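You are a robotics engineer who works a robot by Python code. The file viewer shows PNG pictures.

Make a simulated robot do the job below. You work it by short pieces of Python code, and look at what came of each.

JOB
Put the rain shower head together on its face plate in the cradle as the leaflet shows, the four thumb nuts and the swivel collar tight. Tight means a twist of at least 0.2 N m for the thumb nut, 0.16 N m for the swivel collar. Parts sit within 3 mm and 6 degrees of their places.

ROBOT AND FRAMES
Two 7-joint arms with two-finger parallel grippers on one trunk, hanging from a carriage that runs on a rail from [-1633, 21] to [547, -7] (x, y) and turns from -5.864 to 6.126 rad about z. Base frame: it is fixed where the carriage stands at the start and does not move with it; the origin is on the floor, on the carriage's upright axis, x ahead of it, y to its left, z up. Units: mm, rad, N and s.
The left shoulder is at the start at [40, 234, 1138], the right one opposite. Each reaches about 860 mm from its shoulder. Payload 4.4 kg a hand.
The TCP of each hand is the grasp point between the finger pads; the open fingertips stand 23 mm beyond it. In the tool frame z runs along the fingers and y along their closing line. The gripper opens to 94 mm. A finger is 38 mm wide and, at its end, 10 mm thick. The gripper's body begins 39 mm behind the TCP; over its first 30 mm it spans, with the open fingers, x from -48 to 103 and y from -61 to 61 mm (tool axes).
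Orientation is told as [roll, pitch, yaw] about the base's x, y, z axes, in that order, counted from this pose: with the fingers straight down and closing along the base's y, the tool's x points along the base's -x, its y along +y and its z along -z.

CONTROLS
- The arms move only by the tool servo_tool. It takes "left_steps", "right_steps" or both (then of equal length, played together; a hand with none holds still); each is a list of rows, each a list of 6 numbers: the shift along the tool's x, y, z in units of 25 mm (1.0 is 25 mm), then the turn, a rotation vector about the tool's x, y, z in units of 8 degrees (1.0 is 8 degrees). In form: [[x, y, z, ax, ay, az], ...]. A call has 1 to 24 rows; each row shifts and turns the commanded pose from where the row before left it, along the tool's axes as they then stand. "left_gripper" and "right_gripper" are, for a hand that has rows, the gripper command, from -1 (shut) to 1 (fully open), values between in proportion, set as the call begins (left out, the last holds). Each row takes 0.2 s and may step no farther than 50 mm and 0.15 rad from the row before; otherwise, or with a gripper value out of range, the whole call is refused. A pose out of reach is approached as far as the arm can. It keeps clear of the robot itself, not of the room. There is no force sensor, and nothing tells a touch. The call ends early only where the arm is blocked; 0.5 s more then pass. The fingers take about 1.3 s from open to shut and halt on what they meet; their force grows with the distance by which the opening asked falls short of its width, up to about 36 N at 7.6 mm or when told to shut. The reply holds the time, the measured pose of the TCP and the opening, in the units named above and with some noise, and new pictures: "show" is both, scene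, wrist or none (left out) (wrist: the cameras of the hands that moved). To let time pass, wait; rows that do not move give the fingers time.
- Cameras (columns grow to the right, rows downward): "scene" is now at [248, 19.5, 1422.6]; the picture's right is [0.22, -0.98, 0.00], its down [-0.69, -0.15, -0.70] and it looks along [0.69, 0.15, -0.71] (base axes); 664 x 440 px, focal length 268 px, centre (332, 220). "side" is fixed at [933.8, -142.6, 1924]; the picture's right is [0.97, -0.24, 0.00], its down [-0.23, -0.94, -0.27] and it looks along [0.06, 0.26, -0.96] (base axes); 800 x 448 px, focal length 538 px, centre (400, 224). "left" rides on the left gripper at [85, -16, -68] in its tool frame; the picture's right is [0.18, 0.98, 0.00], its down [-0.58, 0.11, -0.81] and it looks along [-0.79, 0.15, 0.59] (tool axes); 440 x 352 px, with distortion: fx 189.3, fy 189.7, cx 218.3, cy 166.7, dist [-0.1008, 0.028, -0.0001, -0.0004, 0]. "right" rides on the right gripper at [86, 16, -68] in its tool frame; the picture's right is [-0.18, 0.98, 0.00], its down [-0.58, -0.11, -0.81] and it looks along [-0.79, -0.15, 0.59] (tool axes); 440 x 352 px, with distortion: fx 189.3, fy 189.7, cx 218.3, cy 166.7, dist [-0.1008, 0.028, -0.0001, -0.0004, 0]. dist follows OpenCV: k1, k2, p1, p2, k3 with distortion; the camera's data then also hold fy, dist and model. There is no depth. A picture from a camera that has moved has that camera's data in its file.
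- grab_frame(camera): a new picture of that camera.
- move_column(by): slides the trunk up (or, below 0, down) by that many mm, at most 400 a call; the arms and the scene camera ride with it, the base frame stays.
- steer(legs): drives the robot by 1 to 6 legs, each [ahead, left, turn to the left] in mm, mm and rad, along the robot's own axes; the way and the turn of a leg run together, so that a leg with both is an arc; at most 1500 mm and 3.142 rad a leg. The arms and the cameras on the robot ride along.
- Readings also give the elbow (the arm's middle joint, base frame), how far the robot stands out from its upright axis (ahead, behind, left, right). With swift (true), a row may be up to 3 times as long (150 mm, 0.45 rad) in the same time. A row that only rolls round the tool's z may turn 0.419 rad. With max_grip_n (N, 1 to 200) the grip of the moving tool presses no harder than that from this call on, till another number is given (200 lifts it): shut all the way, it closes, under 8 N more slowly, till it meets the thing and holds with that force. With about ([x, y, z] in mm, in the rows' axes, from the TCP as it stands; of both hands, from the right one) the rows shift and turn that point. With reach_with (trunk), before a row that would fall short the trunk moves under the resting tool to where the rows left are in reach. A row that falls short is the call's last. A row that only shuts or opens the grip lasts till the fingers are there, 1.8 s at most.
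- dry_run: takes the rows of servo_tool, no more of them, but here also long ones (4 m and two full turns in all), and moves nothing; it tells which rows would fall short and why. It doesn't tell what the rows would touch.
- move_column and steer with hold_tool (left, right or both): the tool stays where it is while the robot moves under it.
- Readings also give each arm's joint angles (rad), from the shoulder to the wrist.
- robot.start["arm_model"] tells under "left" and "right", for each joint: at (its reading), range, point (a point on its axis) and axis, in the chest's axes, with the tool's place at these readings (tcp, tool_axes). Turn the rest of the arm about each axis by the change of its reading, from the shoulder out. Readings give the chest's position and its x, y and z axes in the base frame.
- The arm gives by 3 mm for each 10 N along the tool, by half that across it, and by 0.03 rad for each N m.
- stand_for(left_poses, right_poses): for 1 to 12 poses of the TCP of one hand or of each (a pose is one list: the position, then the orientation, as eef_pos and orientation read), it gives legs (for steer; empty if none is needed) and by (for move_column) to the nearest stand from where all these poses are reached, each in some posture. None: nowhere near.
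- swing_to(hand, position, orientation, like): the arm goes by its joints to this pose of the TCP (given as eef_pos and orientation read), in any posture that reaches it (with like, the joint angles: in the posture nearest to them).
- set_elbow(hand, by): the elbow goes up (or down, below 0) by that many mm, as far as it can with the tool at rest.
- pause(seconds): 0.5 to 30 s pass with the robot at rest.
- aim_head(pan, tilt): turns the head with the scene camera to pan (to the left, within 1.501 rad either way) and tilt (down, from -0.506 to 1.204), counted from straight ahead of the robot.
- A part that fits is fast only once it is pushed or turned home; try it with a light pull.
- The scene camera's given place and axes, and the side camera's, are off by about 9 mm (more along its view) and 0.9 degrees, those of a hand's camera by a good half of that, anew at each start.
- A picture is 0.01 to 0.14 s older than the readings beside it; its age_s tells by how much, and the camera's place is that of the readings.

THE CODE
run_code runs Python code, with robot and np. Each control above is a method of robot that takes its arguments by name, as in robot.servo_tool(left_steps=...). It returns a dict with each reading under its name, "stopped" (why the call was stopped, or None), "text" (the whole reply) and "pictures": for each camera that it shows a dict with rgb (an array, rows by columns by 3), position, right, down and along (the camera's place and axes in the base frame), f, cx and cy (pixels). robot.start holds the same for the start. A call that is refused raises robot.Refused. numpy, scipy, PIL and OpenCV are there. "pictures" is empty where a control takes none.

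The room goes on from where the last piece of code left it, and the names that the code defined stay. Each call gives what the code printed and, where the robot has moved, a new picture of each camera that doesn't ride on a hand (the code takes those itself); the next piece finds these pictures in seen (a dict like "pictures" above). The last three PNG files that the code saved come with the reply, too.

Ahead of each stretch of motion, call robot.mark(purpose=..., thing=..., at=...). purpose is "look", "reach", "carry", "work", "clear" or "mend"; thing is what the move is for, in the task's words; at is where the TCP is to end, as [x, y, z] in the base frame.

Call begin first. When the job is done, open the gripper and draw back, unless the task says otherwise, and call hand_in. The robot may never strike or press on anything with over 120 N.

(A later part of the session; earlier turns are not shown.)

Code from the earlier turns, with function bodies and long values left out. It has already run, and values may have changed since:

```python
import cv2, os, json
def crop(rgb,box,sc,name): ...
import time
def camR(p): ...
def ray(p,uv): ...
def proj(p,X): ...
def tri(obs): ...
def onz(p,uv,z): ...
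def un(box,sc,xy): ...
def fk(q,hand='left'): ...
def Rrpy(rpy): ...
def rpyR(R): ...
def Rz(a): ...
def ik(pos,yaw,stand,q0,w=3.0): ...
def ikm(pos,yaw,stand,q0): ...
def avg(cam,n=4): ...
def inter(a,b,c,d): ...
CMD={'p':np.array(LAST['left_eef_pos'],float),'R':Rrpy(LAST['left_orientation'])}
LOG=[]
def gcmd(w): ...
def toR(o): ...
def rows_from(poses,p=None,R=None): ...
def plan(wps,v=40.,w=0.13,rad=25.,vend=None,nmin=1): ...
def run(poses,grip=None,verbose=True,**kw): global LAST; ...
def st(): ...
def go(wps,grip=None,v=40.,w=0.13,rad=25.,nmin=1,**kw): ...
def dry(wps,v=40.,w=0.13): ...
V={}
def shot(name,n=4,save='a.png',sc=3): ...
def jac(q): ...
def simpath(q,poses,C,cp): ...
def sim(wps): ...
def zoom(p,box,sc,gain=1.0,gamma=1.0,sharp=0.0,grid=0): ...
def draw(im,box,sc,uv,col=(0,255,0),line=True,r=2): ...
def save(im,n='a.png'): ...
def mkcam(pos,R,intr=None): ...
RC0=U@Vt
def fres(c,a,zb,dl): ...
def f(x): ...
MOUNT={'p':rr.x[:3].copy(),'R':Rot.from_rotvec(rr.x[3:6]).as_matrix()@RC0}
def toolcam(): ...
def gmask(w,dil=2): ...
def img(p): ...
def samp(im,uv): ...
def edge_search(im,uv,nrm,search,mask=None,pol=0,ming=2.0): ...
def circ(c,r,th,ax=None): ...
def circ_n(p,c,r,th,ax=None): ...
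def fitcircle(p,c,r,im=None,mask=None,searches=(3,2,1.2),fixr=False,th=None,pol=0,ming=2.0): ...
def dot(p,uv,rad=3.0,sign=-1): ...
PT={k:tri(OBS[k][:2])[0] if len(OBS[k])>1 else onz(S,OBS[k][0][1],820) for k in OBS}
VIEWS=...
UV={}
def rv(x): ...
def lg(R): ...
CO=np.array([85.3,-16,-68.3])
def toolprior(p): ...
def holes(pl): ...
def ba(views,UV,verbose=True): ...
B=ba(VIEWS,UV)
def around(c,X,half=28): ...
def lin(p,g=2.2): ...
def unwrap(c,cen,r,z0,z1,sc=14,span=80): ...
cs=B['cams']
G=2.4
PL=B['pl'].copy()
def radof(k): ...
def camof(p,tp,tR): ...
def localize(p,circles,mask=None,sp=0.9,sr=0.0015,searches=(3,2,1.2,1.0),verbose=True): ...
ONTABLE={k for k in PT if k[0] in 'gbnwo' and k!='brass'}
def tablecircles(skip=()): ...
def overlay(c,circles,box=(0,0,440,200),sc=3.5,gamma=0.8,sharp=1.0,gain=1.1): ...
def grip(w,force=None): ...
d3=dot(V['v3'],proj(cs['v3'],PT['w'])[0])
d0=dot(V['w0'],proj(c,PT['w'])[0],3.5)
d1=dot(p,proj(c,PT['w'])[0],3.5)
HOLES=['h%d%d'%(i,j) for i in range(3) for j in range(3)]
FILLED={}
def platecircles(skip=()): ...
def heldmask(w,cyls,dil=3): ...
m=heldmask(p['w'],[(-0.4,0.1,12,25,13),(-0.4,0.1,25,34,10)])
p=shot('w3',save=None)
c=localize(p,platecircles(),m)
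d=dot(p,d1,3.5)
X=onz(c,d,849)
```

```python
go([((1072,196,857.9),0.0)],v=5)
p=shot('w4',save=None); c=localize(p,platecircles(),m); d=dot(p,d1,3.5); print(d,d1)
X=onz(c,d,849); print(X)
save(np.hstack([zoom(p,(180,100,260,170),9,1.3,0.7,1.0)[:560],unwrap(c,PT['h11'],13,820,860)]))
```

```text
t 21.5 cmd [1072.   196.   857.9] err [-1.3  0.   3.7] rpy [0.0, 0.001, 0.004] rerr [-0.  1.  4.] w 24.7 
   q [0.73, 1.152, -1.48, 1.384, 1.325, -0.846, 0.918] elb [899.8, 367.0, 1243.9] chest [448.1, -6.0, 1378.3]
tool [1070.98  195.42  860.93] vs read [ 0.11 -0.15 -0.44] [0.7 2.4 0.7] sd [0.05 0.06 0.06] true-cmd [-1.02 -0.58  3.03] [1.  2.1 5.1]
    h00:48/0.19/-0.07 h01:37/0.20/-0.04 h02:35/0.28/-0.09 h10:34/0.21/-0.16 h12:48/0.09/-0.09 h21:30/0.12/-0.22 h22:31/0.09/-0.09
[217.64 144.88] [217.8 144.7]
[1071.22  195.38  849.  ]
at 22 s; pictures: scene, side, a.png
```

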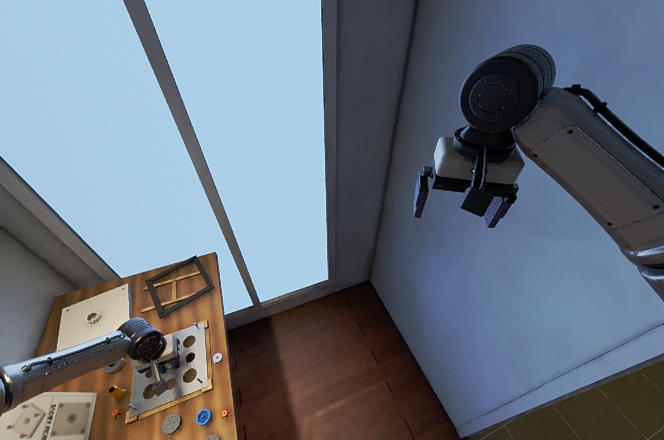

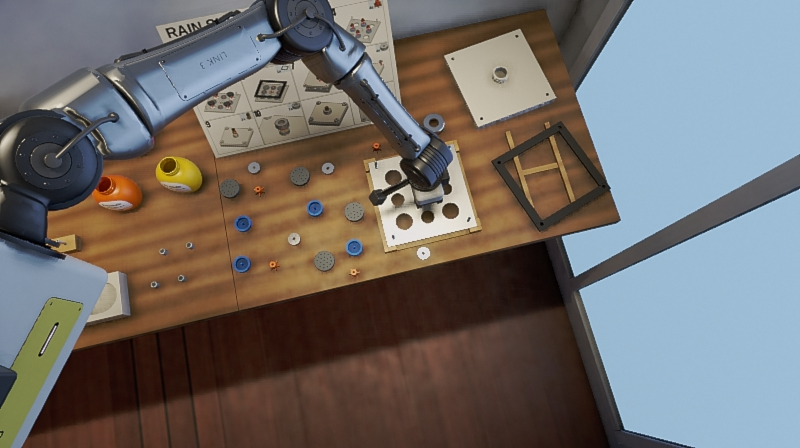

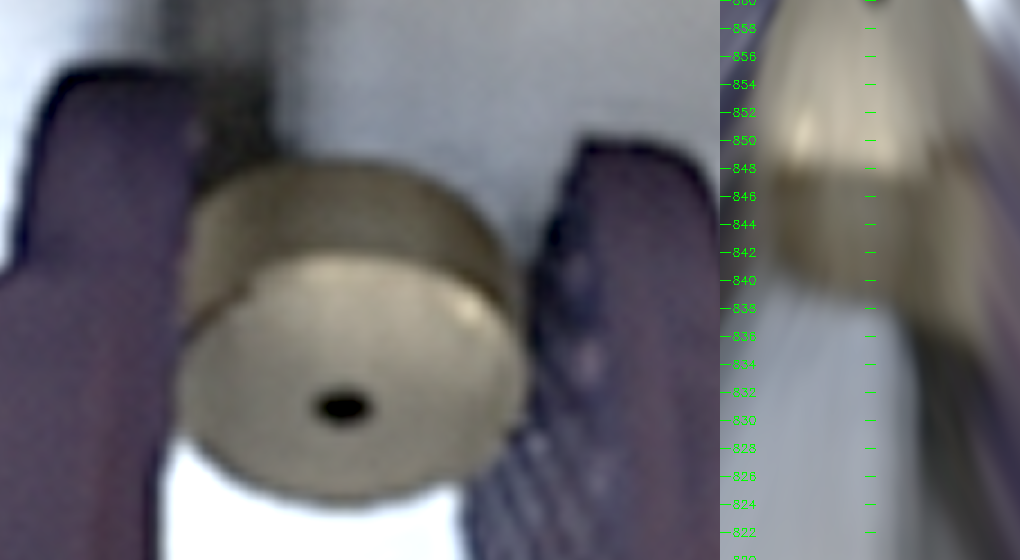

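```python
p=shot('w5',save=None); print(p['position'],V['w4']['position'],p['spread'],V['w4']['spread']); c=localize(p,platecircles(),m); d=dot(p,d1,3.5); print(d,d1)
im=lin(p,G)
a=np.arctan2(c['position'][1]-196,c['position'][0]-1070.8)
o=fitcircle(c,[1070.8,195.6,848.2],12.8,im=im,mask=gmask(p['w']),searches=(2,1.2,1),ming=0.5); print(o['c'],o['r'],o['rms'])
box=(180,100,260,170); z=zoom(p,box,14,1.3,0.7,1.0)
th=np.linspace(0,6.283,80)
for zz,col in((848.2,(0,255,0)),(836.4,(255,0,0)),(838.4,(0,0,255))): draw(z,box,14,proj(c,circ([o['c'][0],o['c'][1],zz],13,th)),col)
for s in(-1,1):
    draw(z,box,14,proj(toolcam(),[[18.2,s*(p['w']/2+0.66),0],[18.2,s*(p['w']/2+0.66),23],[-18.2,s*(p['w']/2+0.66),23]]),(255,255,0))
save(z)
for l in LOG[-6:]: print(l[0],l[1],l[3],l[6],l[7])
```

```text
[985.7 178.7 929.3] [985.7 178.7 929.3] [0. 0. 0.] [0. 0. 0.]
tool [1070.98  195.42  860.93] vs read [ 0.11 -0.15 -0.44] [0.7 2.4 0.7] sd [0.05 0.06 0.06] true-cmd [-1.02 -0.58  3.03] [1.  2.1 5.1]
    h00:48/0.19/-0.07 h01:37/0.20/-0.04 h02:35/0.29/-0.09 h10:34/0.21/-0.15 h12:48/0.11/-0.09 h21:30/0.11/-0.21 h22:31/0.10/-0.09
[217.64 144.87] [217.8 144.7]
[1071.17  195.58  848.2 ] 12.991826298797553 0.04641304333368484
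14.3 [762. 242. 895.] [760.5 242.4 898.9] [ 0.36  1.43 -1.7   2.26  0.31 -0.84  1.99] [ 447.6   -7.4 1375.8]
15.7 [771.1 235.4 851.5] [771.2 236.1 855.7] [ 0.34  1.33 -1.69  2.12  0.32 -0.81  1.98] [ 447.6   -7.4 1375.8]
17.3 [771.1 235.4 851.5] [770.9 236.1 855.4] [ 0.34  1.33 -1.69  2.12  0.32 -0.81  1.98] [ 447.5   -7.4 1375.8]
20.0 [1072.  196.  874.] [1070.4  195.9  874.4] [ 0.75  1.18 -1.48  1.43  1.32 -0.87  0.93] [ 448.1   -6.1 1378.2]
21.2 [1072.   196.   859.7] [1071.9  196.3  860.6] [ 0.73  1.15 -1.48  1.39  1.33 -0.85  0.92] [ 448.1   -6.1 1378.1]
21.5 [1072.   196.   857.9] [1070.7  196.   861.6] [ 0.73  1.15 -1.48  1.38  1.32 -0.85  0.92] [ 448.1   -6.  1378.3]
at 22 s; pictures: a.png
```

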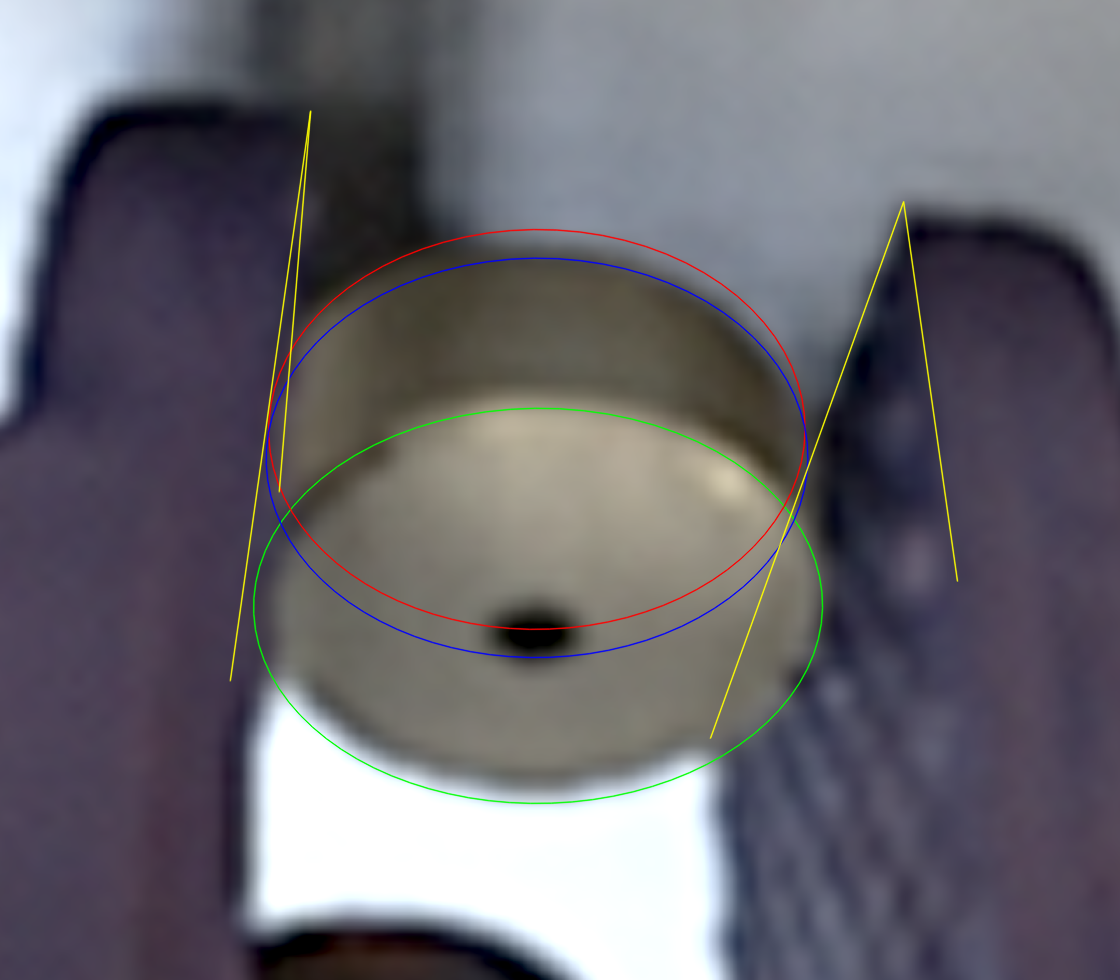

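```python
robot.mark(purpose='clear',thing='white centre nozzle',at=[1071,196,890])
grip(44,200)
p=shot('w6',save=None); m=heldmask(p['w'],[(-0.4,0.1,12,25,13)]); c=localize(p,platecircles(),m); d=dot(p,d1,3.5); print(d,d1)
im=lin(p,G)
o=fitcircle(c,[1070.8,195.9,846.6],12.9,im=im,mask=gmask(p['w']),searches=(2,1.2,1),ming=0.5); print(o['c'],o['r'],o['rms'],onz(c,d,847.2))
box=(180,100,260,170); z=zoom(p,box,14,1.3,0.7,1.0)
for zz,col in((846.6,(0,255,0)),(836.4,(255,0,0))): draw(z,box,14,proj(c,circ([o['c'][0],o['c'][1],zz],13,th)),col)
save(z)
```

```text
t 22.3 cmd [1072.   196.   857.9] err [-1.  -0.1  3.7] rpy [0.0, 0.0, 0.004] rerr [0. 0. 4.] w 43.8 
   q [0.73, 1.152, -1.48, 1.384, 1.323, -0.845, 0.92] elb [899.8, 367.0, 1243.9] chest [448.2, -6.1, 1378.2]
tool [1071.28  195.3   860.89] vs read [ 0.13 -0.18 -0.47] [1.1 1.9 0.8] sd [0.06 0.06 0.06] true-cmd [-0.72 -0.7   2.99] [1.5 0.6 5.2]
    h00:48/0.23/-0.07 h01:38/0.20/-0.08 h02:35/0.23/-0.10 h10:24/0.16/-0.15 h12:35/0.11/-0.07 h21:48/0.17/-0.08 h22:15/0.06/-0.08
[217.91 144.12] [217.8 144.7]
[1072.26  195.63  846.6 ] 13.139947772775846 0.09421809803687471 [1072.66  195.66  847.2 ]
at 22 s; pictures: scene, side, a.png
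```

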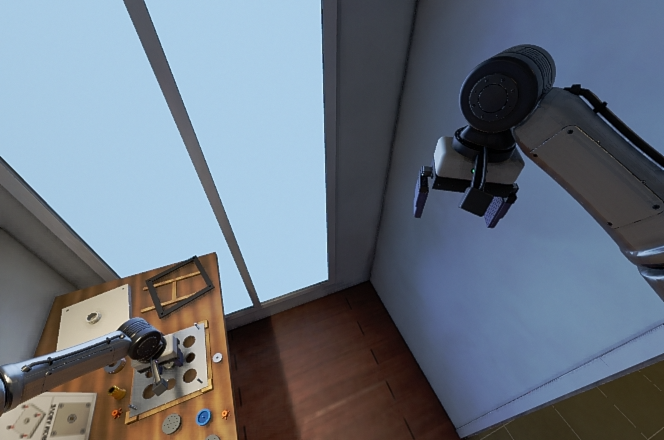

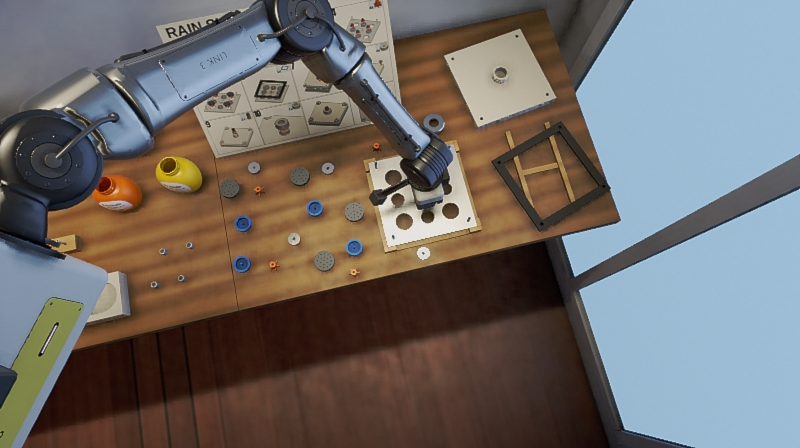

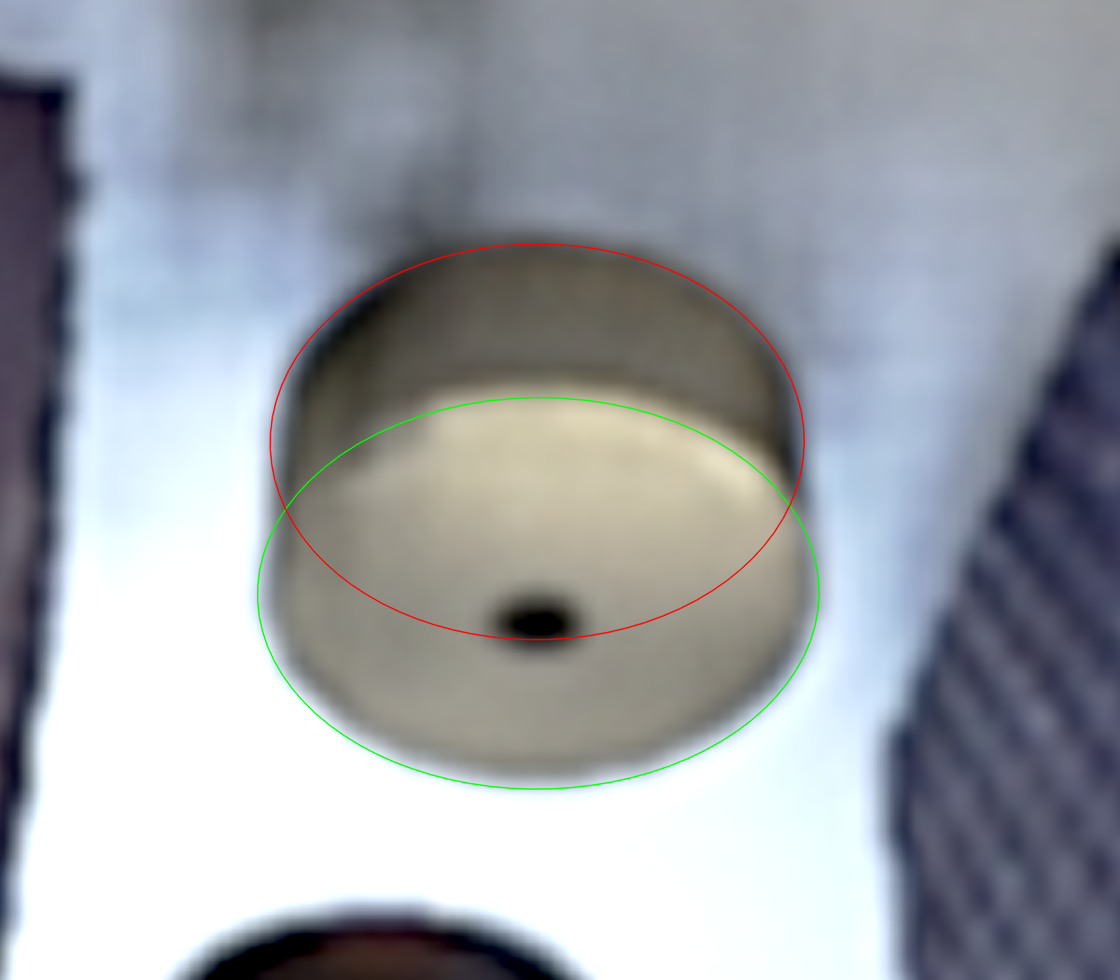

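```python
FILLED['h11']='w'; ONTABLE.discard('w')
cs=dict(B['cams'])
def T3(*a): return tri([(cs[v],un(o,s,xy)) for v,o,s,xy in a])
cs['w2']=V['w2']['cam']
print('stud nr top',T3(('v1',(0,0),3.5,(641,203)),('scene1',(0,200),5,(776,719)),('side',(200,90),3.5,(676,510))))
print('stud nl top',T3(('v1',(0,0),3.5,(1181,291)),('scene1',(0,200),5,(300,882)),('side',(200,90),3.5,(616,256))))
print('stud fr top',T3(('v1',(0,0),3.5,(641,571)),('scene1',(0,200),5,(797,402)),('left1',(0,0),3,(1025,55))))
print('stud bases',onz(cs['v1'],un((0,0),3.5,(649,510)),836.4),onz(cs['w2'],un((0,0),3.5,(436,591)),836.4),onz(cs['v1'],un((0,0),3.5,(1141,241)),836.4),onz(cs['w2'],un((0,0),3.5,(1428,85)),836.4))
print('brass top',T3(('v1',(0,0),3.5,(1199,439)),('scene1',(0,200),5,(203,788)),('side',(200,90),3.5,(688,160)),('w2',(0,0),3.5,(1428,538))))
print('collar top',T3(('scene1',(0,200),5,(257,637)),('side',(200,90),3.5,(818,115)),('w2',(0,0),3.5,(1176,651))))
print('yellow top',T3(('scene0',(170,90),6,(332,976)),('left0',(0,0),3,(721,186)),('side',(0,0),2,(336,330))))
print('orange top',T3(('scene0',(0,0),3,(596,906)),('side',(0,0),2,(209,372))))
```

```text
stud nr top (array([989.21, 115.64, 871.38]), [1.4, 0.6, 1.9])
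stud nl top (array([990.62, 273.84, 874.69]), [0.3, 1.3, 1.3])
stud fr top (array([1149.42,  114.43,  871.67]), [0.8, 0.2, 0.6])
stud bases [1148.35  115.    836.4 ] [1148.52  115.11  836.4 ] [993.28 277.76 836.4 ] [991.89 279.4  836.4 ]
brass top (array([1048.51,  325.26,  867.26]), [1.4, 0.8, 0.4, 0.6])
collar top (array([1138.21,  348.69,  837.87]), [0.4, 0.2, 0.2])
yellow top (array([587.3 , 351.85, 919.05]), [1.5, 1.5, 0.2])
orange top (array([458.93, 341.59, 917.45]), [2.1, 2.1])
at 22 s; pictures: none, as the robot has not moved
```

```python
STUDS=[PL[:3]+Rz(PL[3])@np.array([80*a,80*b,0]) for a in(-1,1) for b in(-1,1)]
TALL=[(s[:2],3,872) for s in STUDS]+[(np.array([1048.5,325.3]),14,868)]
def travel_z(a,b,below,base=849.,halfw=45):
    top=base
    for q,r,z in TALL:
        t=np.clip((q-a[:2])@(b[:2]-a[:2])/max(np.sum((b[:2]-a[:2])**2),1e-6),0,1)
        if np.linalg.norm(a[:2]+t*(b[:2]-a[:2])-q)<r+halfw: top=max(top,z)
    return top+below+12
OFF_T=np.array([-1.3,-0.3,2.4]); OFF_P=np.array([-1.1,-0.4,2.0])
def arc(target,yaw,below,slow=16,grip=None,zt=None,vs=9,extra=None,**kw):
    """rise, cross, come down; the last `slow` mm go straight down slowly"""
    a=CMD['p'].copy(); b=np.array(target,float)
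    zt=travel_z(a,b,below) if zt is None else zt; zt=max(zt,b[2]+slow+8)
    wp=[((a[0],a[1],max(zt,a[2])),None)]+(extra or [])+[((b[0],b[1],zt),yaw),((b[0],b[1],b[2]+slow),yaw)]
    ps=plan(wp,rad=20)[:-1] if slow else plan(wp,rad=20)
    if slow:
        z0=ps[-1][0][2]; n=max(2,int(np.ceil((z0-b[2])/vs))+1); u=np.cumsum(np.linspace(1,0.35,n)); u/=u[-1]
        ps+= [(np.array([b[0],b[1],z0+(b[2]-z0)*t]),toR(yaw)) for t in u]
    return run(ps,grip,**kw)
robot.mark(purpose='reach',thing='blue cup',at=[845,221,854])
tg=np.r_[PT['bC'][:2],854]-OFF_T
arc(tg,0.0,23,grip=48)
p=shot('bC0',save=None); c=localize(p,tablecircles()); save(overlay(c,tablecircles()))
print(p['tR'].T@(PT['bC']-p['tp']))
save(np.hstack([zoom(p,(170,90,270,180),8,1.3,0.7,1.0)[:504],unwrap(c,PT['bC'],17,808,844),unwrap(c,PT['bC'],14,808,844)]),'b.png')
```

```text
t 25.2 cmd [846.37 221.45 851.6 ] err [-1.27 -0.15  1.8 ] rpy [0.0, 0.0, 0.004] rerr [0. 0. 4.] w 47.7 
   q [0.429, 1.323, -1.593, 1.991, 0.607, -0.764, 1.719] elb [854.9, 429.7, 1268.2] chest [447.3, -6.2, 1379.4]
tool [844.92 220.86 852.53] vs read [ 0.16 -0.63 -0.99] [1.9 3.3 3.8] sd [0.14 0.11 0.16] true-cmd [-1.45 -0.59  0.93] [2.1 2.  7.8]
    bC:48/0.39/+0.23 bD:44/0.20/-0.19 nB:12/0.47/-0.04 nC:34/0.38/+0.05
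[-0.18  0.26 14.96]
at 25 s; pictures: scene, side, a.png, b.png
```

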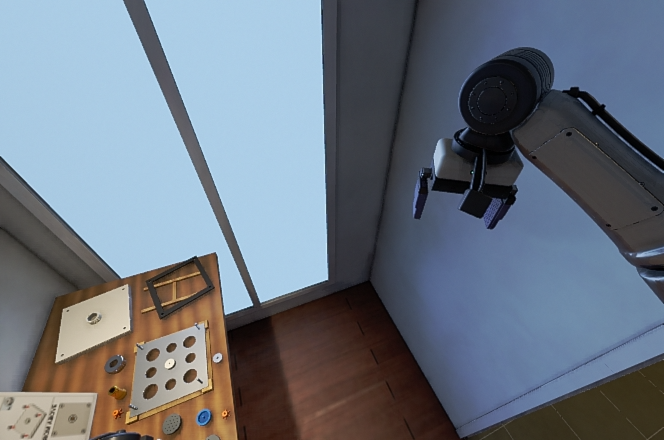

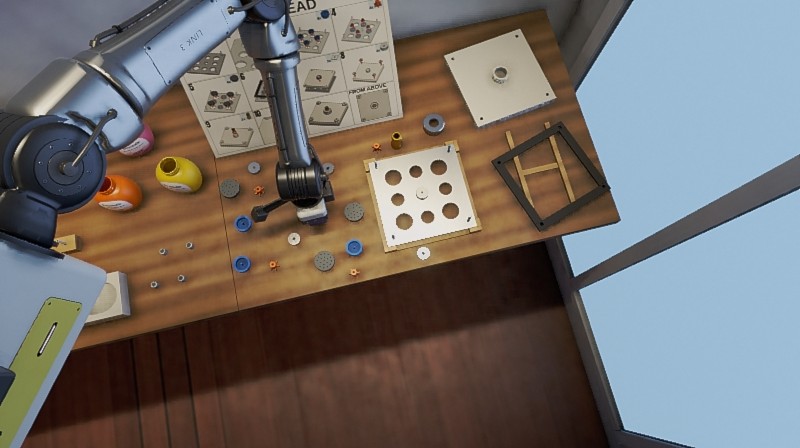

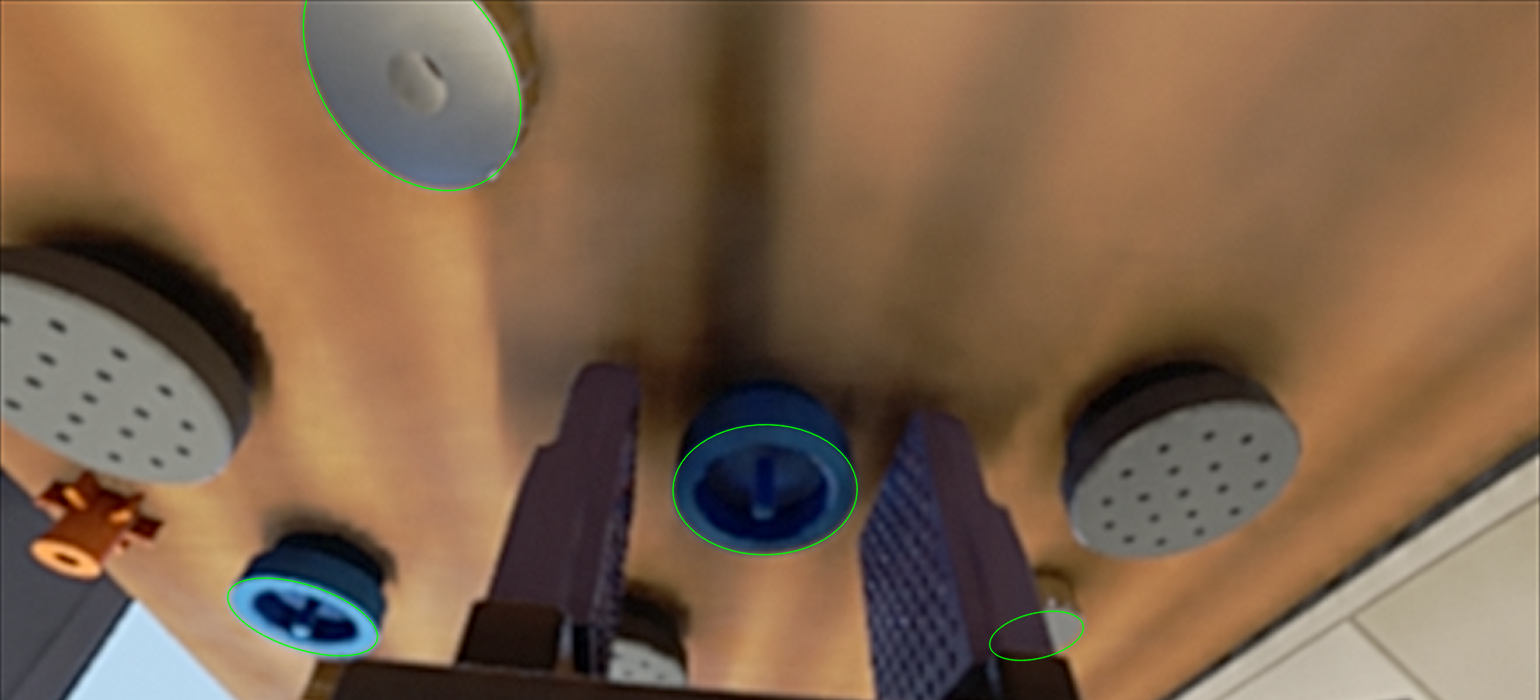

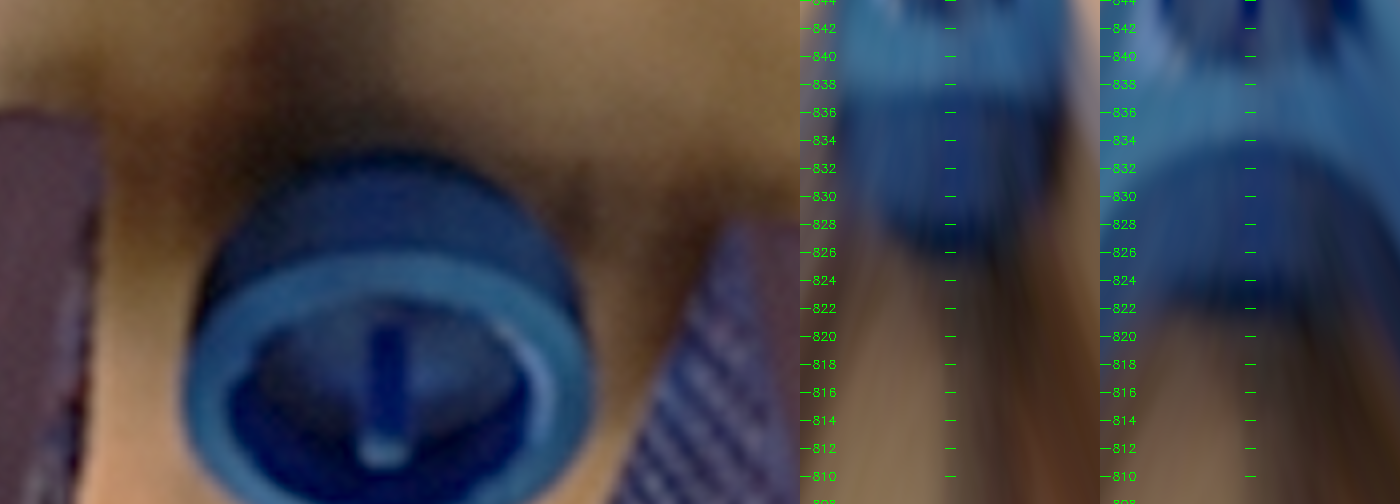

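```python
grip(0,15)
p=shot('bC1',save=None)
def topview(c,cen,half=24,sc=10,gain=1.2,sharp=1.0):
    g=np.arange(-half,half,1/sc); xx,yy=np.meshgrid(g,-g); X=np.stack([cen[0]+xx,cen[1]+yy,cen[2]+0*xx],-1)
    uv=proj(c,X.reshape(-1,3)).reshape(*xx.shape,2).astype(np.float32); im=img(c); im=im+sharp*(im-cv2.GaussianBlur(im,(0,0),1.1))
    o=cv2.remap(im,uv[...,0],uv[...,1],cv2.INTER_CUBIC)
    return np.clip(255*gain*(np.clip(o,0,255)/255)**0.75,0,255).astype(np.uint8).copy()
cs['bC0']=V['bC0']['cam'];cs['w0']=V['w0']['cam']
save(np.vstack([np.hstack([topview(cs[v],PT[k]) for v,k in L]) for L in ([('v2','gD'),('v2','gB'),('bC0','gB')],[('v2','bC'),('bC0','bC'),('w0','oA')])]))
```

```text
t 26.5 cmd [846.37 221.45 851.6 ] err [-1.27  0.05  1.6 ] rpy [0.0, 0.0, 0.004] rerr [0. 0. 4.] w 33.2 
   q [0.428, 1.323, -1.593, 1.991, 0.607, -0.764, 1.719] elb [854.9, 429.7, 1268.2] chest [447.3, -6.2, 1379.4]
at 27 s; pictures: scene, side, a.png
```

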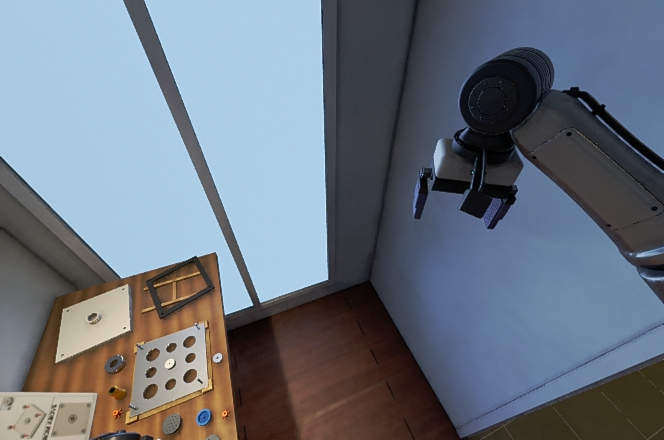

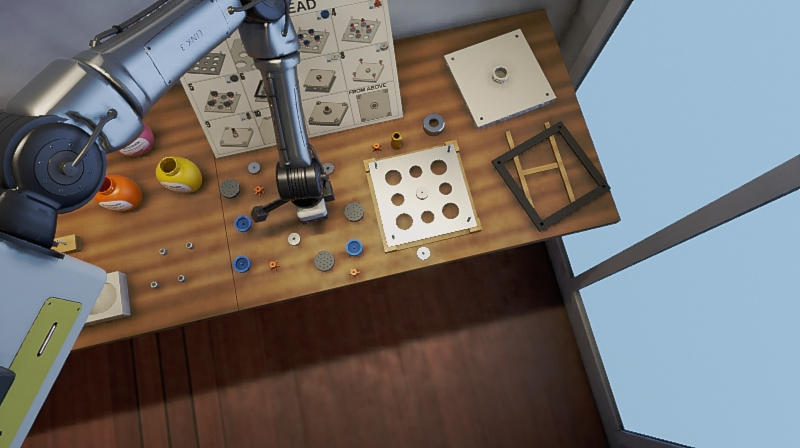

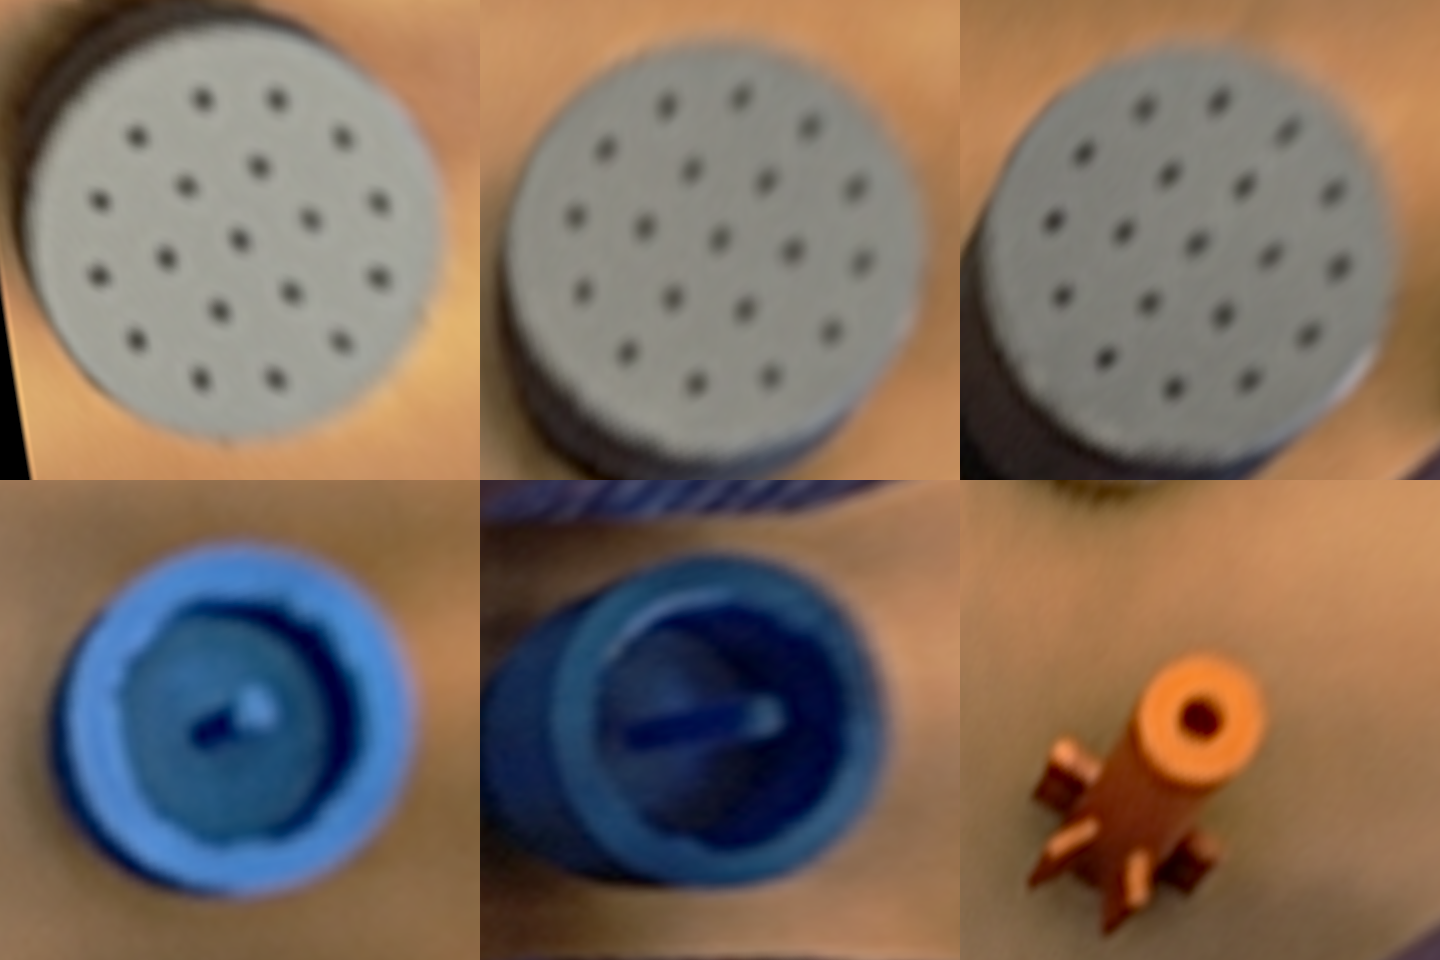

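```python
import scipy.sparse as sp_, scipy.sparse.linalg as spl
PAR={}
def pinit(k,v): 
    if k not in PAR: PAR[k]=np.atleast_1d(np.array(v,float))
pinit('mount',np.r_[MOUNT['p'],lg(MOUNT['R']@RC0.T)]); pinit('fing',B['x'][6:9]); pinit('smount',B['x'][9:15]); pinit('plate',np.r_[PL[:3],PL[3]*100]); pinit('pitch',[50,52]); pinit('gpat',[7.4,14.5])
for k,v in PT.items():
    if k[0]!='h' and k not in('brass','collar'): pinit('xy_'+k,v[:2]); pinit('z_'+k[0],v[2])
for t,r_ in dict(b=17,n=12.3,w=13,o=6.5,h0=10.5,h1=14.5,h2=18.5).items(): pinit('r_'+t,r_)
ALLV=dict(VIEWS)
for i,v in enumerate(VIEWS): pinit('v_'+v,B['x'][21+6*i:27+6*i]*[1,1,1,100,100,100])
PAR['mount'][3:]*=100; PAR['smount'][3:]*=100
_tp={}
def vblocks(v): return ['v_'+v]+(['smount'] if v.startswith('scene') else [] if v in('side','right0') else ['mount'])
def vtool(v,P=PAR):
    if v not in _tp: _tp[v]=toolprior(ALLV[v])
    d=P['v_'+v]; return _tp[v][0]+d[:3],rv(d[3:]/100)@_tp[v][1]
def vcam(v,P=PAR):
    p=ALLV[v]; d=P['v_'+v]; c=dict(p)
    if v.startswith('scene'):
        sm=P['smount']; R=rv(d[3:]/100)@camR(p); pos=np.array(p['position'])+d[:3]+R@sm[:3]; R=R@rv(sm[3:]/100)
    elif v in('side','right0'): R=rv(d[3:]/100)@camR(p); pos=np.array(p['position'])+d[:3]
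    else:
        tp,tR=vtool(v,P); m=P['mount']; pos=tp+tR@m[:3]; R=tR@rv(m[3:]/100)@RC0
    c.update(position=pos,right=R[:,0],down=R[:,1],along=R[:,2]); return c
def ktype(k): return k.split('@')[0][0]+('@' if '@' in k else '')
def kblocks(k): return ['plate','pitch'] if k[0]=='h' else ['xy_'+k,'z_'+ktype(k)]
def kpos(k,P=PAR):
    if k[0]=='h': pl=P['plate']; return holes(np.r_[pl[:3],pl[3]/100,P['pitch']])[k]
    return np.r_[P['xy_'+k],P['z_'+ktype(k)]]
def rkey(k): return 'r_h%d'%((k[1]!='1')+(k[2]!='1')) if k[0]=='h' else 'r_'+k[0]
GA=np.r_[0,np.arange(6)*np.pi/3,np.arange(12)*np.pi/6]; GI=np.r_[0,[1]*6,[2]*12].astype(int)
def gdots(k,P=PAR):
    r=np.r_[0,P['gpat']][GI]; a=GA+P['phi_'+k][0]/10; return kpos(k,P)+np.c_[r*np.cos(a),r*np.sin(a),0*a]
OB={}
def add_pt(v,k,uv,s): OB[(v,k)]=(vblocks(v)+kblocks(k),lambda P:(proj(vcam(v,P),kpos(k,P))[0]-uv)/s)
def add_circ(v,k,mask,s=(1.5,1.0),sig=0.45):
    c=vcam(v); cen=kpos(k)
    if (cen-c['position'])@c['along']<25: return
    u=proj(c,cen)[0]
    if not(-30<u[0]<470 and -30<u[1]<200): return
    o=fitcircle(c,cen,PAR[rkey(k)][0],im=lin(ALLV[v],G),mask=mask,searches=s,th=np.linspace(0,2*np.pi,36,endpoint=False),pol=1 if k[0]=='h' else 0,ming=0.7,fixr=False)
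    if o is None or o['frac']<0.45 or abs(o['r']-PAR[rkey(k)][0])>0.8: OB.pop((v,k),None); return
    e,n,th,w=o['e'],o['n'],o['th'],o['wt']/(sig*max(1,o['rms']/0.12)); lam=1/0.2**2
    def f(P):
        r=((proj(vcam(v,P),circ(kpos(k,P),P[rkey(k)][0],th))-e)*n).sum(1); b=(w*w*r).sum()/((w*w).sum()+lam); return np.r_[w*(r-b),b*lam**.5]
    OB[(v,k)]=(vblocks(v)+kblocks(k)+[rkey(k)],f)
def find_phi(v,k):
    c=vcam(v); g=img(ALLV[v]).mean(2,keepdims=True); best=(1e9,)
    r=np.r_[0,PAR['gpat']][GI]
    for ph in np.arange(0,np.pi/3,0.03):
        for dx in(-.8,0,.8):
            for dy in(-.8,0,.8):
                s=samp(g,proj(c,kpos(k)+np.c_[dx+r*np.cos(GA+ph),dy+r*np.sin(GA+ph),0*r])).sum()
                if s<best[0]: best=(s,ph)
    PAR['phi_'+k]=np.array([best[1]*10])
def get_dots(p,c,X,mask):
    uv=proj(c,X); g=cv2.GaussianBlur(img(p).mean(2),(0,0),0.6); hp=(g-cv2.GaussianBlur(g,(0,0),2.0))[...,None]
    ok=(uv[:,0]>5)&(uv[:,0]<434)&(uv[:,1]>5)&(uv[:,1]<346)&((X-c['position'])@c['along']>25); ok[ok]=mask[uv[ok,1].astype(int),uv[ok,0].astype(int)]==0
    if ok.sum()<3: return None
    dd=np.sort(np.linalg.norm(uv[:,None]-uv[None],axis=2),1)[:,1]
    if np.median(dd)<3.6: return None
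    S=min(np.median(dd)/2.2,3); sh=np.array([(a,b) for a in np.arange(-S,S,.25) for b in np.arange(-S,S,.25)]); s=sh[np.argmin(samp(hp,uv[ok][None]+sh[:,None]).sum((1,2)))]
    out=uv.copy(); loc=np.array([(a,b) for a in np.arange(-1.2,1.21,.05) for b in np.arange(-1.2,1.21,.05)])
    for i in np.where(ok)[0]:
        val=samp(hp,uv[i]+s+loc)[:,0]; j=val.argmin(); out[i]=uv[i]+s+loc[j]
        if np.abs(loc[j]).max()>1.15 or val[j]>-0.7: ok[i]=False
    return (out,ok) if ok.sum()>=3 else None
def add_gray(v,k,mask):
    if 'phi_'+k not in PAR: return
    o=get_dots(ALLV[v],vcam(v),gdots(k),mask)
    if o is None: return
    uv,ok=o; OB[(v,k)]=(vblocks(v)+kblocks(k)+['gpat','phi_'+k],lambda P:((proj(vcam(v,P),gdots(k,P)[ok])-uv[ok])/0.3).ravel())
def add_prior(v):
    s=(9,1.6) if v=='side' else (5,0.9) if v=='right0' else (1.0,0.15) if v.startswith('scene') else (0.8,0.15)
    OB[(v,'prior')]=(['v_'+v],lambda P:P['v_'+v]/np.repeat(s,3))
OB['glob']=(['mount','smount','pitch','fing'],lambda P:np.r_[P['smount']/np.repeat((9,1.6),3),(P['mount'][:3]-CO)/4,P['mount'][3:]/0.7,(P['pitch']-[50,52])/0.03,fres(mkcam(P['mount'][:3],rv(P['mount'][3:]/100)@RC0),*P['fing'])/0.6])
COV={}
def solve(free=None,iters=4,keys=None):
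    obs=[o for k,o in OB.items() if (keys is None or k in keys)]
    used=sorted({b for bl,_ in obs for b in bl if free is None or b in free}); obs=[o for o in obs if any(b in used for b in o[0])]
    ix={};n=0
    for b in used: ix[b]=np.arange(n,n+len(PAR[b])); n+=len(PAR[b])
    for it in range(iters):
        H=np.eye(n)*1e-4; g=np.zeros(n)
        for bl,f in obs:
            r0=f(PAR); J=[];I=[]
            for b in bl:
                if b not in ix: continue
                for j in range(len(PAR[b])):
                    PAR[b][j]+=1e-3; J.append((f(PAR)-r0)/1e-3); PAR[b][j]-=1e-3; I.append(ix[b][j])
            J=np.array(J).T; w=1/(1+(r0/1.5)**2) if it else 1/np.sqrt(1+(r0/1.5)**2)
            H[np.ix_(I,I)]+=J.T@(w[:,None]*J); g[I]+=J.T@(w*r0)
        dx=-np.linalg.solve(H,g)
        for b in used: PAR[b]+=dx[ix[b]]
        if np.abs(dx).max()<0.005: break
    s=np.sqrt(np.diag(np.linalg.inv(H)))
    for b in used: COV[b]=s[ix[b]]
    sync()
def sync():
    MOUNT.update(p=PAR['mount'][:3].copy(),R=rv(PAR['mount'][3:]/100)@RC0)
    for k in list(PT):
        if k[0]=='h' or 'xy_'+k in PAR: PT[k]=kpos(k)
def add_view(v,keys,mask):
    for k in keys:
        (add_gray if k[0]=='g' else add_circ)(v,k,mask)
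def report(v):
    tp,tR=vtool(v); p=ALLV[v]; p['tp'],p['tR'],p['cam']=tp,tR,vcam(v)
    print(v,'tool',tp,'vs read',PAR['v_'+v][:3],(10*PAR['v_'+v][3:]).round(1),'sd',COV['v_'+v][:3],'true-cmd',tp-p['cmd'][0],(1000*lg(tR@p['cmd'][1].T)).round(1))
    print('    ',' '.join('%s:%.1f'%(k[1],np.sqrt(np.mean(o[1](PAR)**2))) for k,o in OB.items() if k[0]==v))
for v in VIEWS:
    add_prior(v)
    for k,(uv,s,o) in UV[v].items(): add_pt(v,k,uv,max(s,0.35) if k[0]!='b' else 0.6)
for v,k in(('v2','gD'),('v2','gB'),('v2','gC')): find_phi(v,k)
allk=[k for k in PT if k[0] in 'hgbnow' and k!='brass']
for v in('w0','w1','w2','w3','w6','bC0','bC1'):
    ALLV[v]=V[v]; tp0,tR0=toolprior(V[v]); q=V[v] if 'tp' in V[v] else V['bC0']; pinit('v_'+v,np.r_[q['tp']-tp0,100*lg(q['tR']@tR0.T)]); add_prior(v)
VK={'v1':allk,'v2':allk,'v3':allk,'w0':allk,'w1':[k for k in allk if k!='w'],'w2':[k for k in HOLES if k!='h11']+['nD'],'w3':[k for k in HOLES if k!='h11']+['nD'],'w6':[k for k in HOLES if k!='h11']+['nD'],'bC0':[k for k in allk if k!='w'],'bC1':[k for k in allk if k not in('w','bC')]}
t0=time.time()
for rep in range(2):
    for v in VK: add_view(v,VK[v],gmask(V[v]['w']) if v not in('w1','w2','w3','bC1') else heldmask(V[v]['w'],[(0,0,12,25,13 if v[0]=='w' else 17)]))
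    solve()
print(time.time()-t0)
for v in VK: report(v)
for k in PAR:
    if not k.startswith('v_'): print(k,PAR[k],COV.get(k))
```

```text
8.7542142868042
v1 tool [998.34 150.24 982.24] vs read [0.62 0.1  0.21] [ 0.9 -0.2 -0.8] sd [0.38 0.35 0.38] true-cmd [-1.66  0.24  2.24] [ 2.3 -0.6 -2.5]
     prior:0.5 h02:0.2 h01:0.3 h00:0.2 h12:0.1 h11:0.2 h10:0.2 h22:0.2 h21:0.1 h20:0.2 nD:0.2 oD:0.2 k0:0.3 k3:0.0
v2 tool [862.7 204.4 931.5] vs read [0.7  0.48 0.67] [ 0.4 -0.9 -0.2] sd [0.32 0.3  0.32] true-cmd [-2.3 -0.6  1.5] [ 0.8  3.8 -3. ]
     prior:0.6 gD:0.2 bC:0.2 gB:0.3 gC:0.3 nB:0.5 oC:0.4 bD:0.2 h01:0.2 h00:0.2 h11:0.2 h10:0.2
v3 tool [760.85 242.78 897.88] vs read [-0.04  0.36 -0.53] [-0.4 -0.6 -0.2] sd [0.35 0.33 0.33] true-cmd [-1.15  0.78  2.88] [-1.7  0.2  4.5]
     prior:0.4 oB:0.2 nC:0.2 w:0.4 oA:0.3 nA:0.4 gD:0.5 bC:0.3 bD:0.2 oC:0.4
w0 tool [769.82 235.36 854.06] vs read [-0.59 -0.49 -0.53] [-0.7 -1.   0.1] sd [0.33 0.31 0.3 ] true-cmd [-1.28 -0.04  2.56] [-1.3 -0.4  3.9]
     prior:0.6 gD:0.5 oA:0.1 nA:0.5 nC:0.2 w:0.4 oC:0.5
w1 tool [769.53 235.4  853.67] vs read [-0.63 -0.45 -0.66] [-0.8 -0.6  0.3] sd [0.33 0.31 0.3 ] true-cmd [-1.57  0.    2.17] [-1.4  0.   4.2]
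     prior:0.6 gD:0.4 oA:0.1 nA:0.5 nC:0.2 oC:0.3
w2 tool [1070.56  196.13  875.02] vs read [-0.18 -0.01  0.1 ] [ 2.1  0.5 -0.1] sd [0.35 0.35 0.32] true-cmd [-1.44  0.13  1.02] [0.8 0.7 3.7]
     prior:0.6 h00:0.3 h01:0.2 h02:0.4 h10:0.5 h12:0.3 h22:0.3 nD:0.2
w3 tool [1071.18  195.72  861.58] vs read [-0.32 -0.27  0.85] [1.  0.4 0.7] sd [0.35 0.35 0.32] true-cmd [-0.82 -0.28  1.88] [-0.2  2.1  3.7]
     prior:0.6 h00:0.3 h01:0.3 h02:0.4 h10:0.4 h12:0.2 h21:0.3 h22:0.2
w6 tool [1071.46  195.54  860.97] vs read [ 0.31  0.06 -0.39] [0.8 0.8 0.3] sd [0.35 0.35 0.32] true-cmd [-0.54 -0.46  3.07] [ 1.2 -0.5  4.7]
     prior:0.4 h00:0.3 h01:0.3 h02:0.3 h10:0.4 h12:0.2 h21:0.3
bC0 tool [844.88 221.44 853.56] vs read [ 0.13 -0.04  0.05] [-0.7  0.4 -0. ] sd [0.3  0.27 0.29] true-cmd [-1.49 -0.    1.96] [-0.5 -0.9  4. ]
     prior:0.2 gB:0.3 gD:0.2 bC:0.3 bD:0.2 oC:0.3 nC:0.5
bC1 tool [845.03 221.72 853.3 ] vs read [ 0.27  0.08 -0.07] [-0.6  0.7 -0.3] sd [0.3  0.27 0.29] true-cmd [-1.35  0.27  1.7 ] [-0.3 -0.6  3.7]
     prior:0.3 gB:0.3 gD:0.2 bD:0.3 oC:0.4 nB:0.2 nC:0.5
mount [ 87.02 -16.36 -71.04  -0.33   0.33   0.15] [0.73 0.2  0.79 0.08 0.08 0.14]
fing [ 18.16 -28.02   0.66] [0.23 0.49 0.3 ]
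smount [ 4.62 -3.52 -7.48  0.65  0.61  0.86] [1.92 2.43 1.85 0.26 0.24 0.27]
plate [1070.78  196.23  836.64   -1.24] [0.82 0.37 0.86 0.16]
pitch [49.99 52.01] [0.03 0.03]
gpat [ 7.49 14.46] [0.03 0.04]
xy_gA [678.67 309.05] [0.96 0.67]
z_g [838.81] [0.87]
xy_gB [828.43 299.75] [0.81 0.4 ]
xy_gC [923.38 193.63] [0.82 0.31]
xy_gD [840.92 106.12] [0.79 0.36]
xy_bA [692.53 225.32] [1.04 0.81]
z_b [838.96] [0.88]
xy_bB [675.85 140.78] [1.05 0.79]
xy_bC [845.02 221.48] [0.8  0.32]
xy_bD [906.47 118.75] [0.83 0.36]
xy_oA [736.37 292.62] [0.8  0.44]
z_o [836.59] [0.88]
xy_oB [737.17 124.75] [0.78 0.42]
xy_oC [894.19  68.6 ] [0.83 0.44]
xy_oD [1003.68  327.98] [0.91 0.57]
xy_nA [735.84 344.96] [0.81 0.52]
z_n [831.8] [0.87]
xy_nB [890.26 304.12] [0.84 0.39]
xy_nC [789.08 168.29] [0.78 0.33]
xy_nD [1042.2    72.78] [0.84 0.41]
xy_w [769.93 236.12] [0.91 0.39]
z_w [840.86] [1.02]
xy_k0 [1251.85  225.2 ] [1.47 0.96]
z_k [833.8] [1.51]
xy_k1 [1405.56  272.14] [1.89 1.27]
xy_k2 [1452.01  118.5 ] [2.06 1.28]
xy_k3 [1298.33   71.69] [1.56 0.85]
xy_c0 [1243.31  332.61] [1.8 1.5]
z_c [837.62] [2.31]
xy_c1 [1402.47  353.43] [2.24 1.71]
r_b [16.85] [0.1]
r_n [12.46] [0.05]
r_w [12.93] [0.19]
r_o [5.83] [0.06]
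r_h0 [10.28] [0.27]
r_h1 [14.41] [0.05]
r_h2 [18.44] [0.05]
phi_gD [2.55] [0.02]
phi_gB [8.89] [0.03]
phi_gC [3.96] [0.07]
at 27 s; pictures: none, as the robot has not moved
```

```python
def look(name,keys,mask=None,save_=None,n=4,full=False):
    p=shot(name,n=n,save=None); ALLV[name]=p; mask=gmask(p['w']) if mask is None else (heldmask(p['w'],mask) if isinstance(mask,list) else mask); p['mask']=mask
    PAR['v_'+name]=np.zeros(6); add_prior(name)
    for s in((4,2.5,1.5),(1.5,1.0)):
        for k in keys:
            OB.pop((name,k),None)
            if k[0]=='g': add_gray(name,k,mask)
            else: add_circ(name,k,mask,s)
        solve(free=['v_'+name],keys=[k for k in OB if k[0]==name],iters=6)
    if full: solve(iters=2)
    report(name)
    if save_: save(overlay(p['cam'],[(k,kpos(k),PAR[rkey(k)][0] if k[0]!='g' else 14.5) for k in keys if (name,k) in OB]),save_)
    return p
def held_circle(p,zt,r,x0=(0,0),pol=0,searches=(3,2,1.2),fixr=False,mask=None):
    c=dict(p); c.update(toolcam())
    o=fitcircle(c,[x0[0],x0[1],zt],r,im=lin(p,G),mask=gmask(p['w'],1) if mask is None else mask,searches=searches,ming=0.3,pol=pol,fixr=fixr)
    print('  held',o['c'],'r %.2f frac %.2f rms %.2f'%(o['r'],o['frac'],o['rms'])); return o['c']
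def freeholes(): return [k for k in HOLES if k not in FILLED]
zt=V['bC1']['tp'][2]-PT['bC'][2]; print(V['bC0']['tR'].T@(PT['bC']-V['bC0']['tp']))
hc=held_circle(V['bC1'],zt,16.85)
HOLD=dict(c=hc,r=17,len=19.)
def hover_cmd(hole,yaw,gap=5):
    R=toR(yaw); b=R@np.r_[HOLD['c'][:2],HOLD['c'][2]+HOLD['len']]
    return np.array(hole)+[0,0,gap]-b-OFF_P
OFF_P=np.array([-1.0,-0.2,1.9])
robot.mark(purpose='carry',thing='blue cup',at=[1123,195,861])
tg=hover_cmd(PT['h21'],0.0); print(tg)
arc(tg,0.0,34)
cyl=[(hc[0],hc[1],hc[2],hc[2]+9,17),(hc[0],hc[1],hc[2],hc[2]+19,14)]
p=look('bC2',[k for k in freeholes() if k!='h21'],cyl,'a.png')
hc2=held_circle(p,zt,16.85,hc)
bot=p['tp']+p['tR']@np.r_[hc2[:2],hc2[2]+19]; print('bottom-hole',bot-PT['h21'])
```

```text
[-0.12  0.05 14.6 ]
  held [-0.2   0.04 14.33] r 16.96 frac 0.67 rms 0.08
[1123.58  195.74  873.07]
t 29.7 cmd [1123.58  195.74  873.07] err [-1.28  0.16  0.83] rpy [0.0, 0.0, 0.004] rerr [0. 0. 4.] w 33.2 
   q [0.792, 1.094, -1.449, 1.206, 1.429, -0.913, 0.745] elb [914.8, 343.0, 1238.8] chest [447.9, -5.8, 1375.6]
bC2 tool [1122.73  195.78  874.23] vs read [0.34 0.01 0.39] [ 1.7  0.2 -0.7] sd [0.09 0.09 0.1 ] true-cmd [-0.84  0.04  1.16] [ 1.2 -0.3  3.8]
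     prior:0.6 h10:0.3 h12:0.4 h20:0.4 h22:0.3
  held [-0.03 -0.05 14.33] r 16.90 frac 0.65 rms 0.07
bottom-hole [-0.    0.19  4.26]
at 30 s; pictures: scene, side, a.png
```

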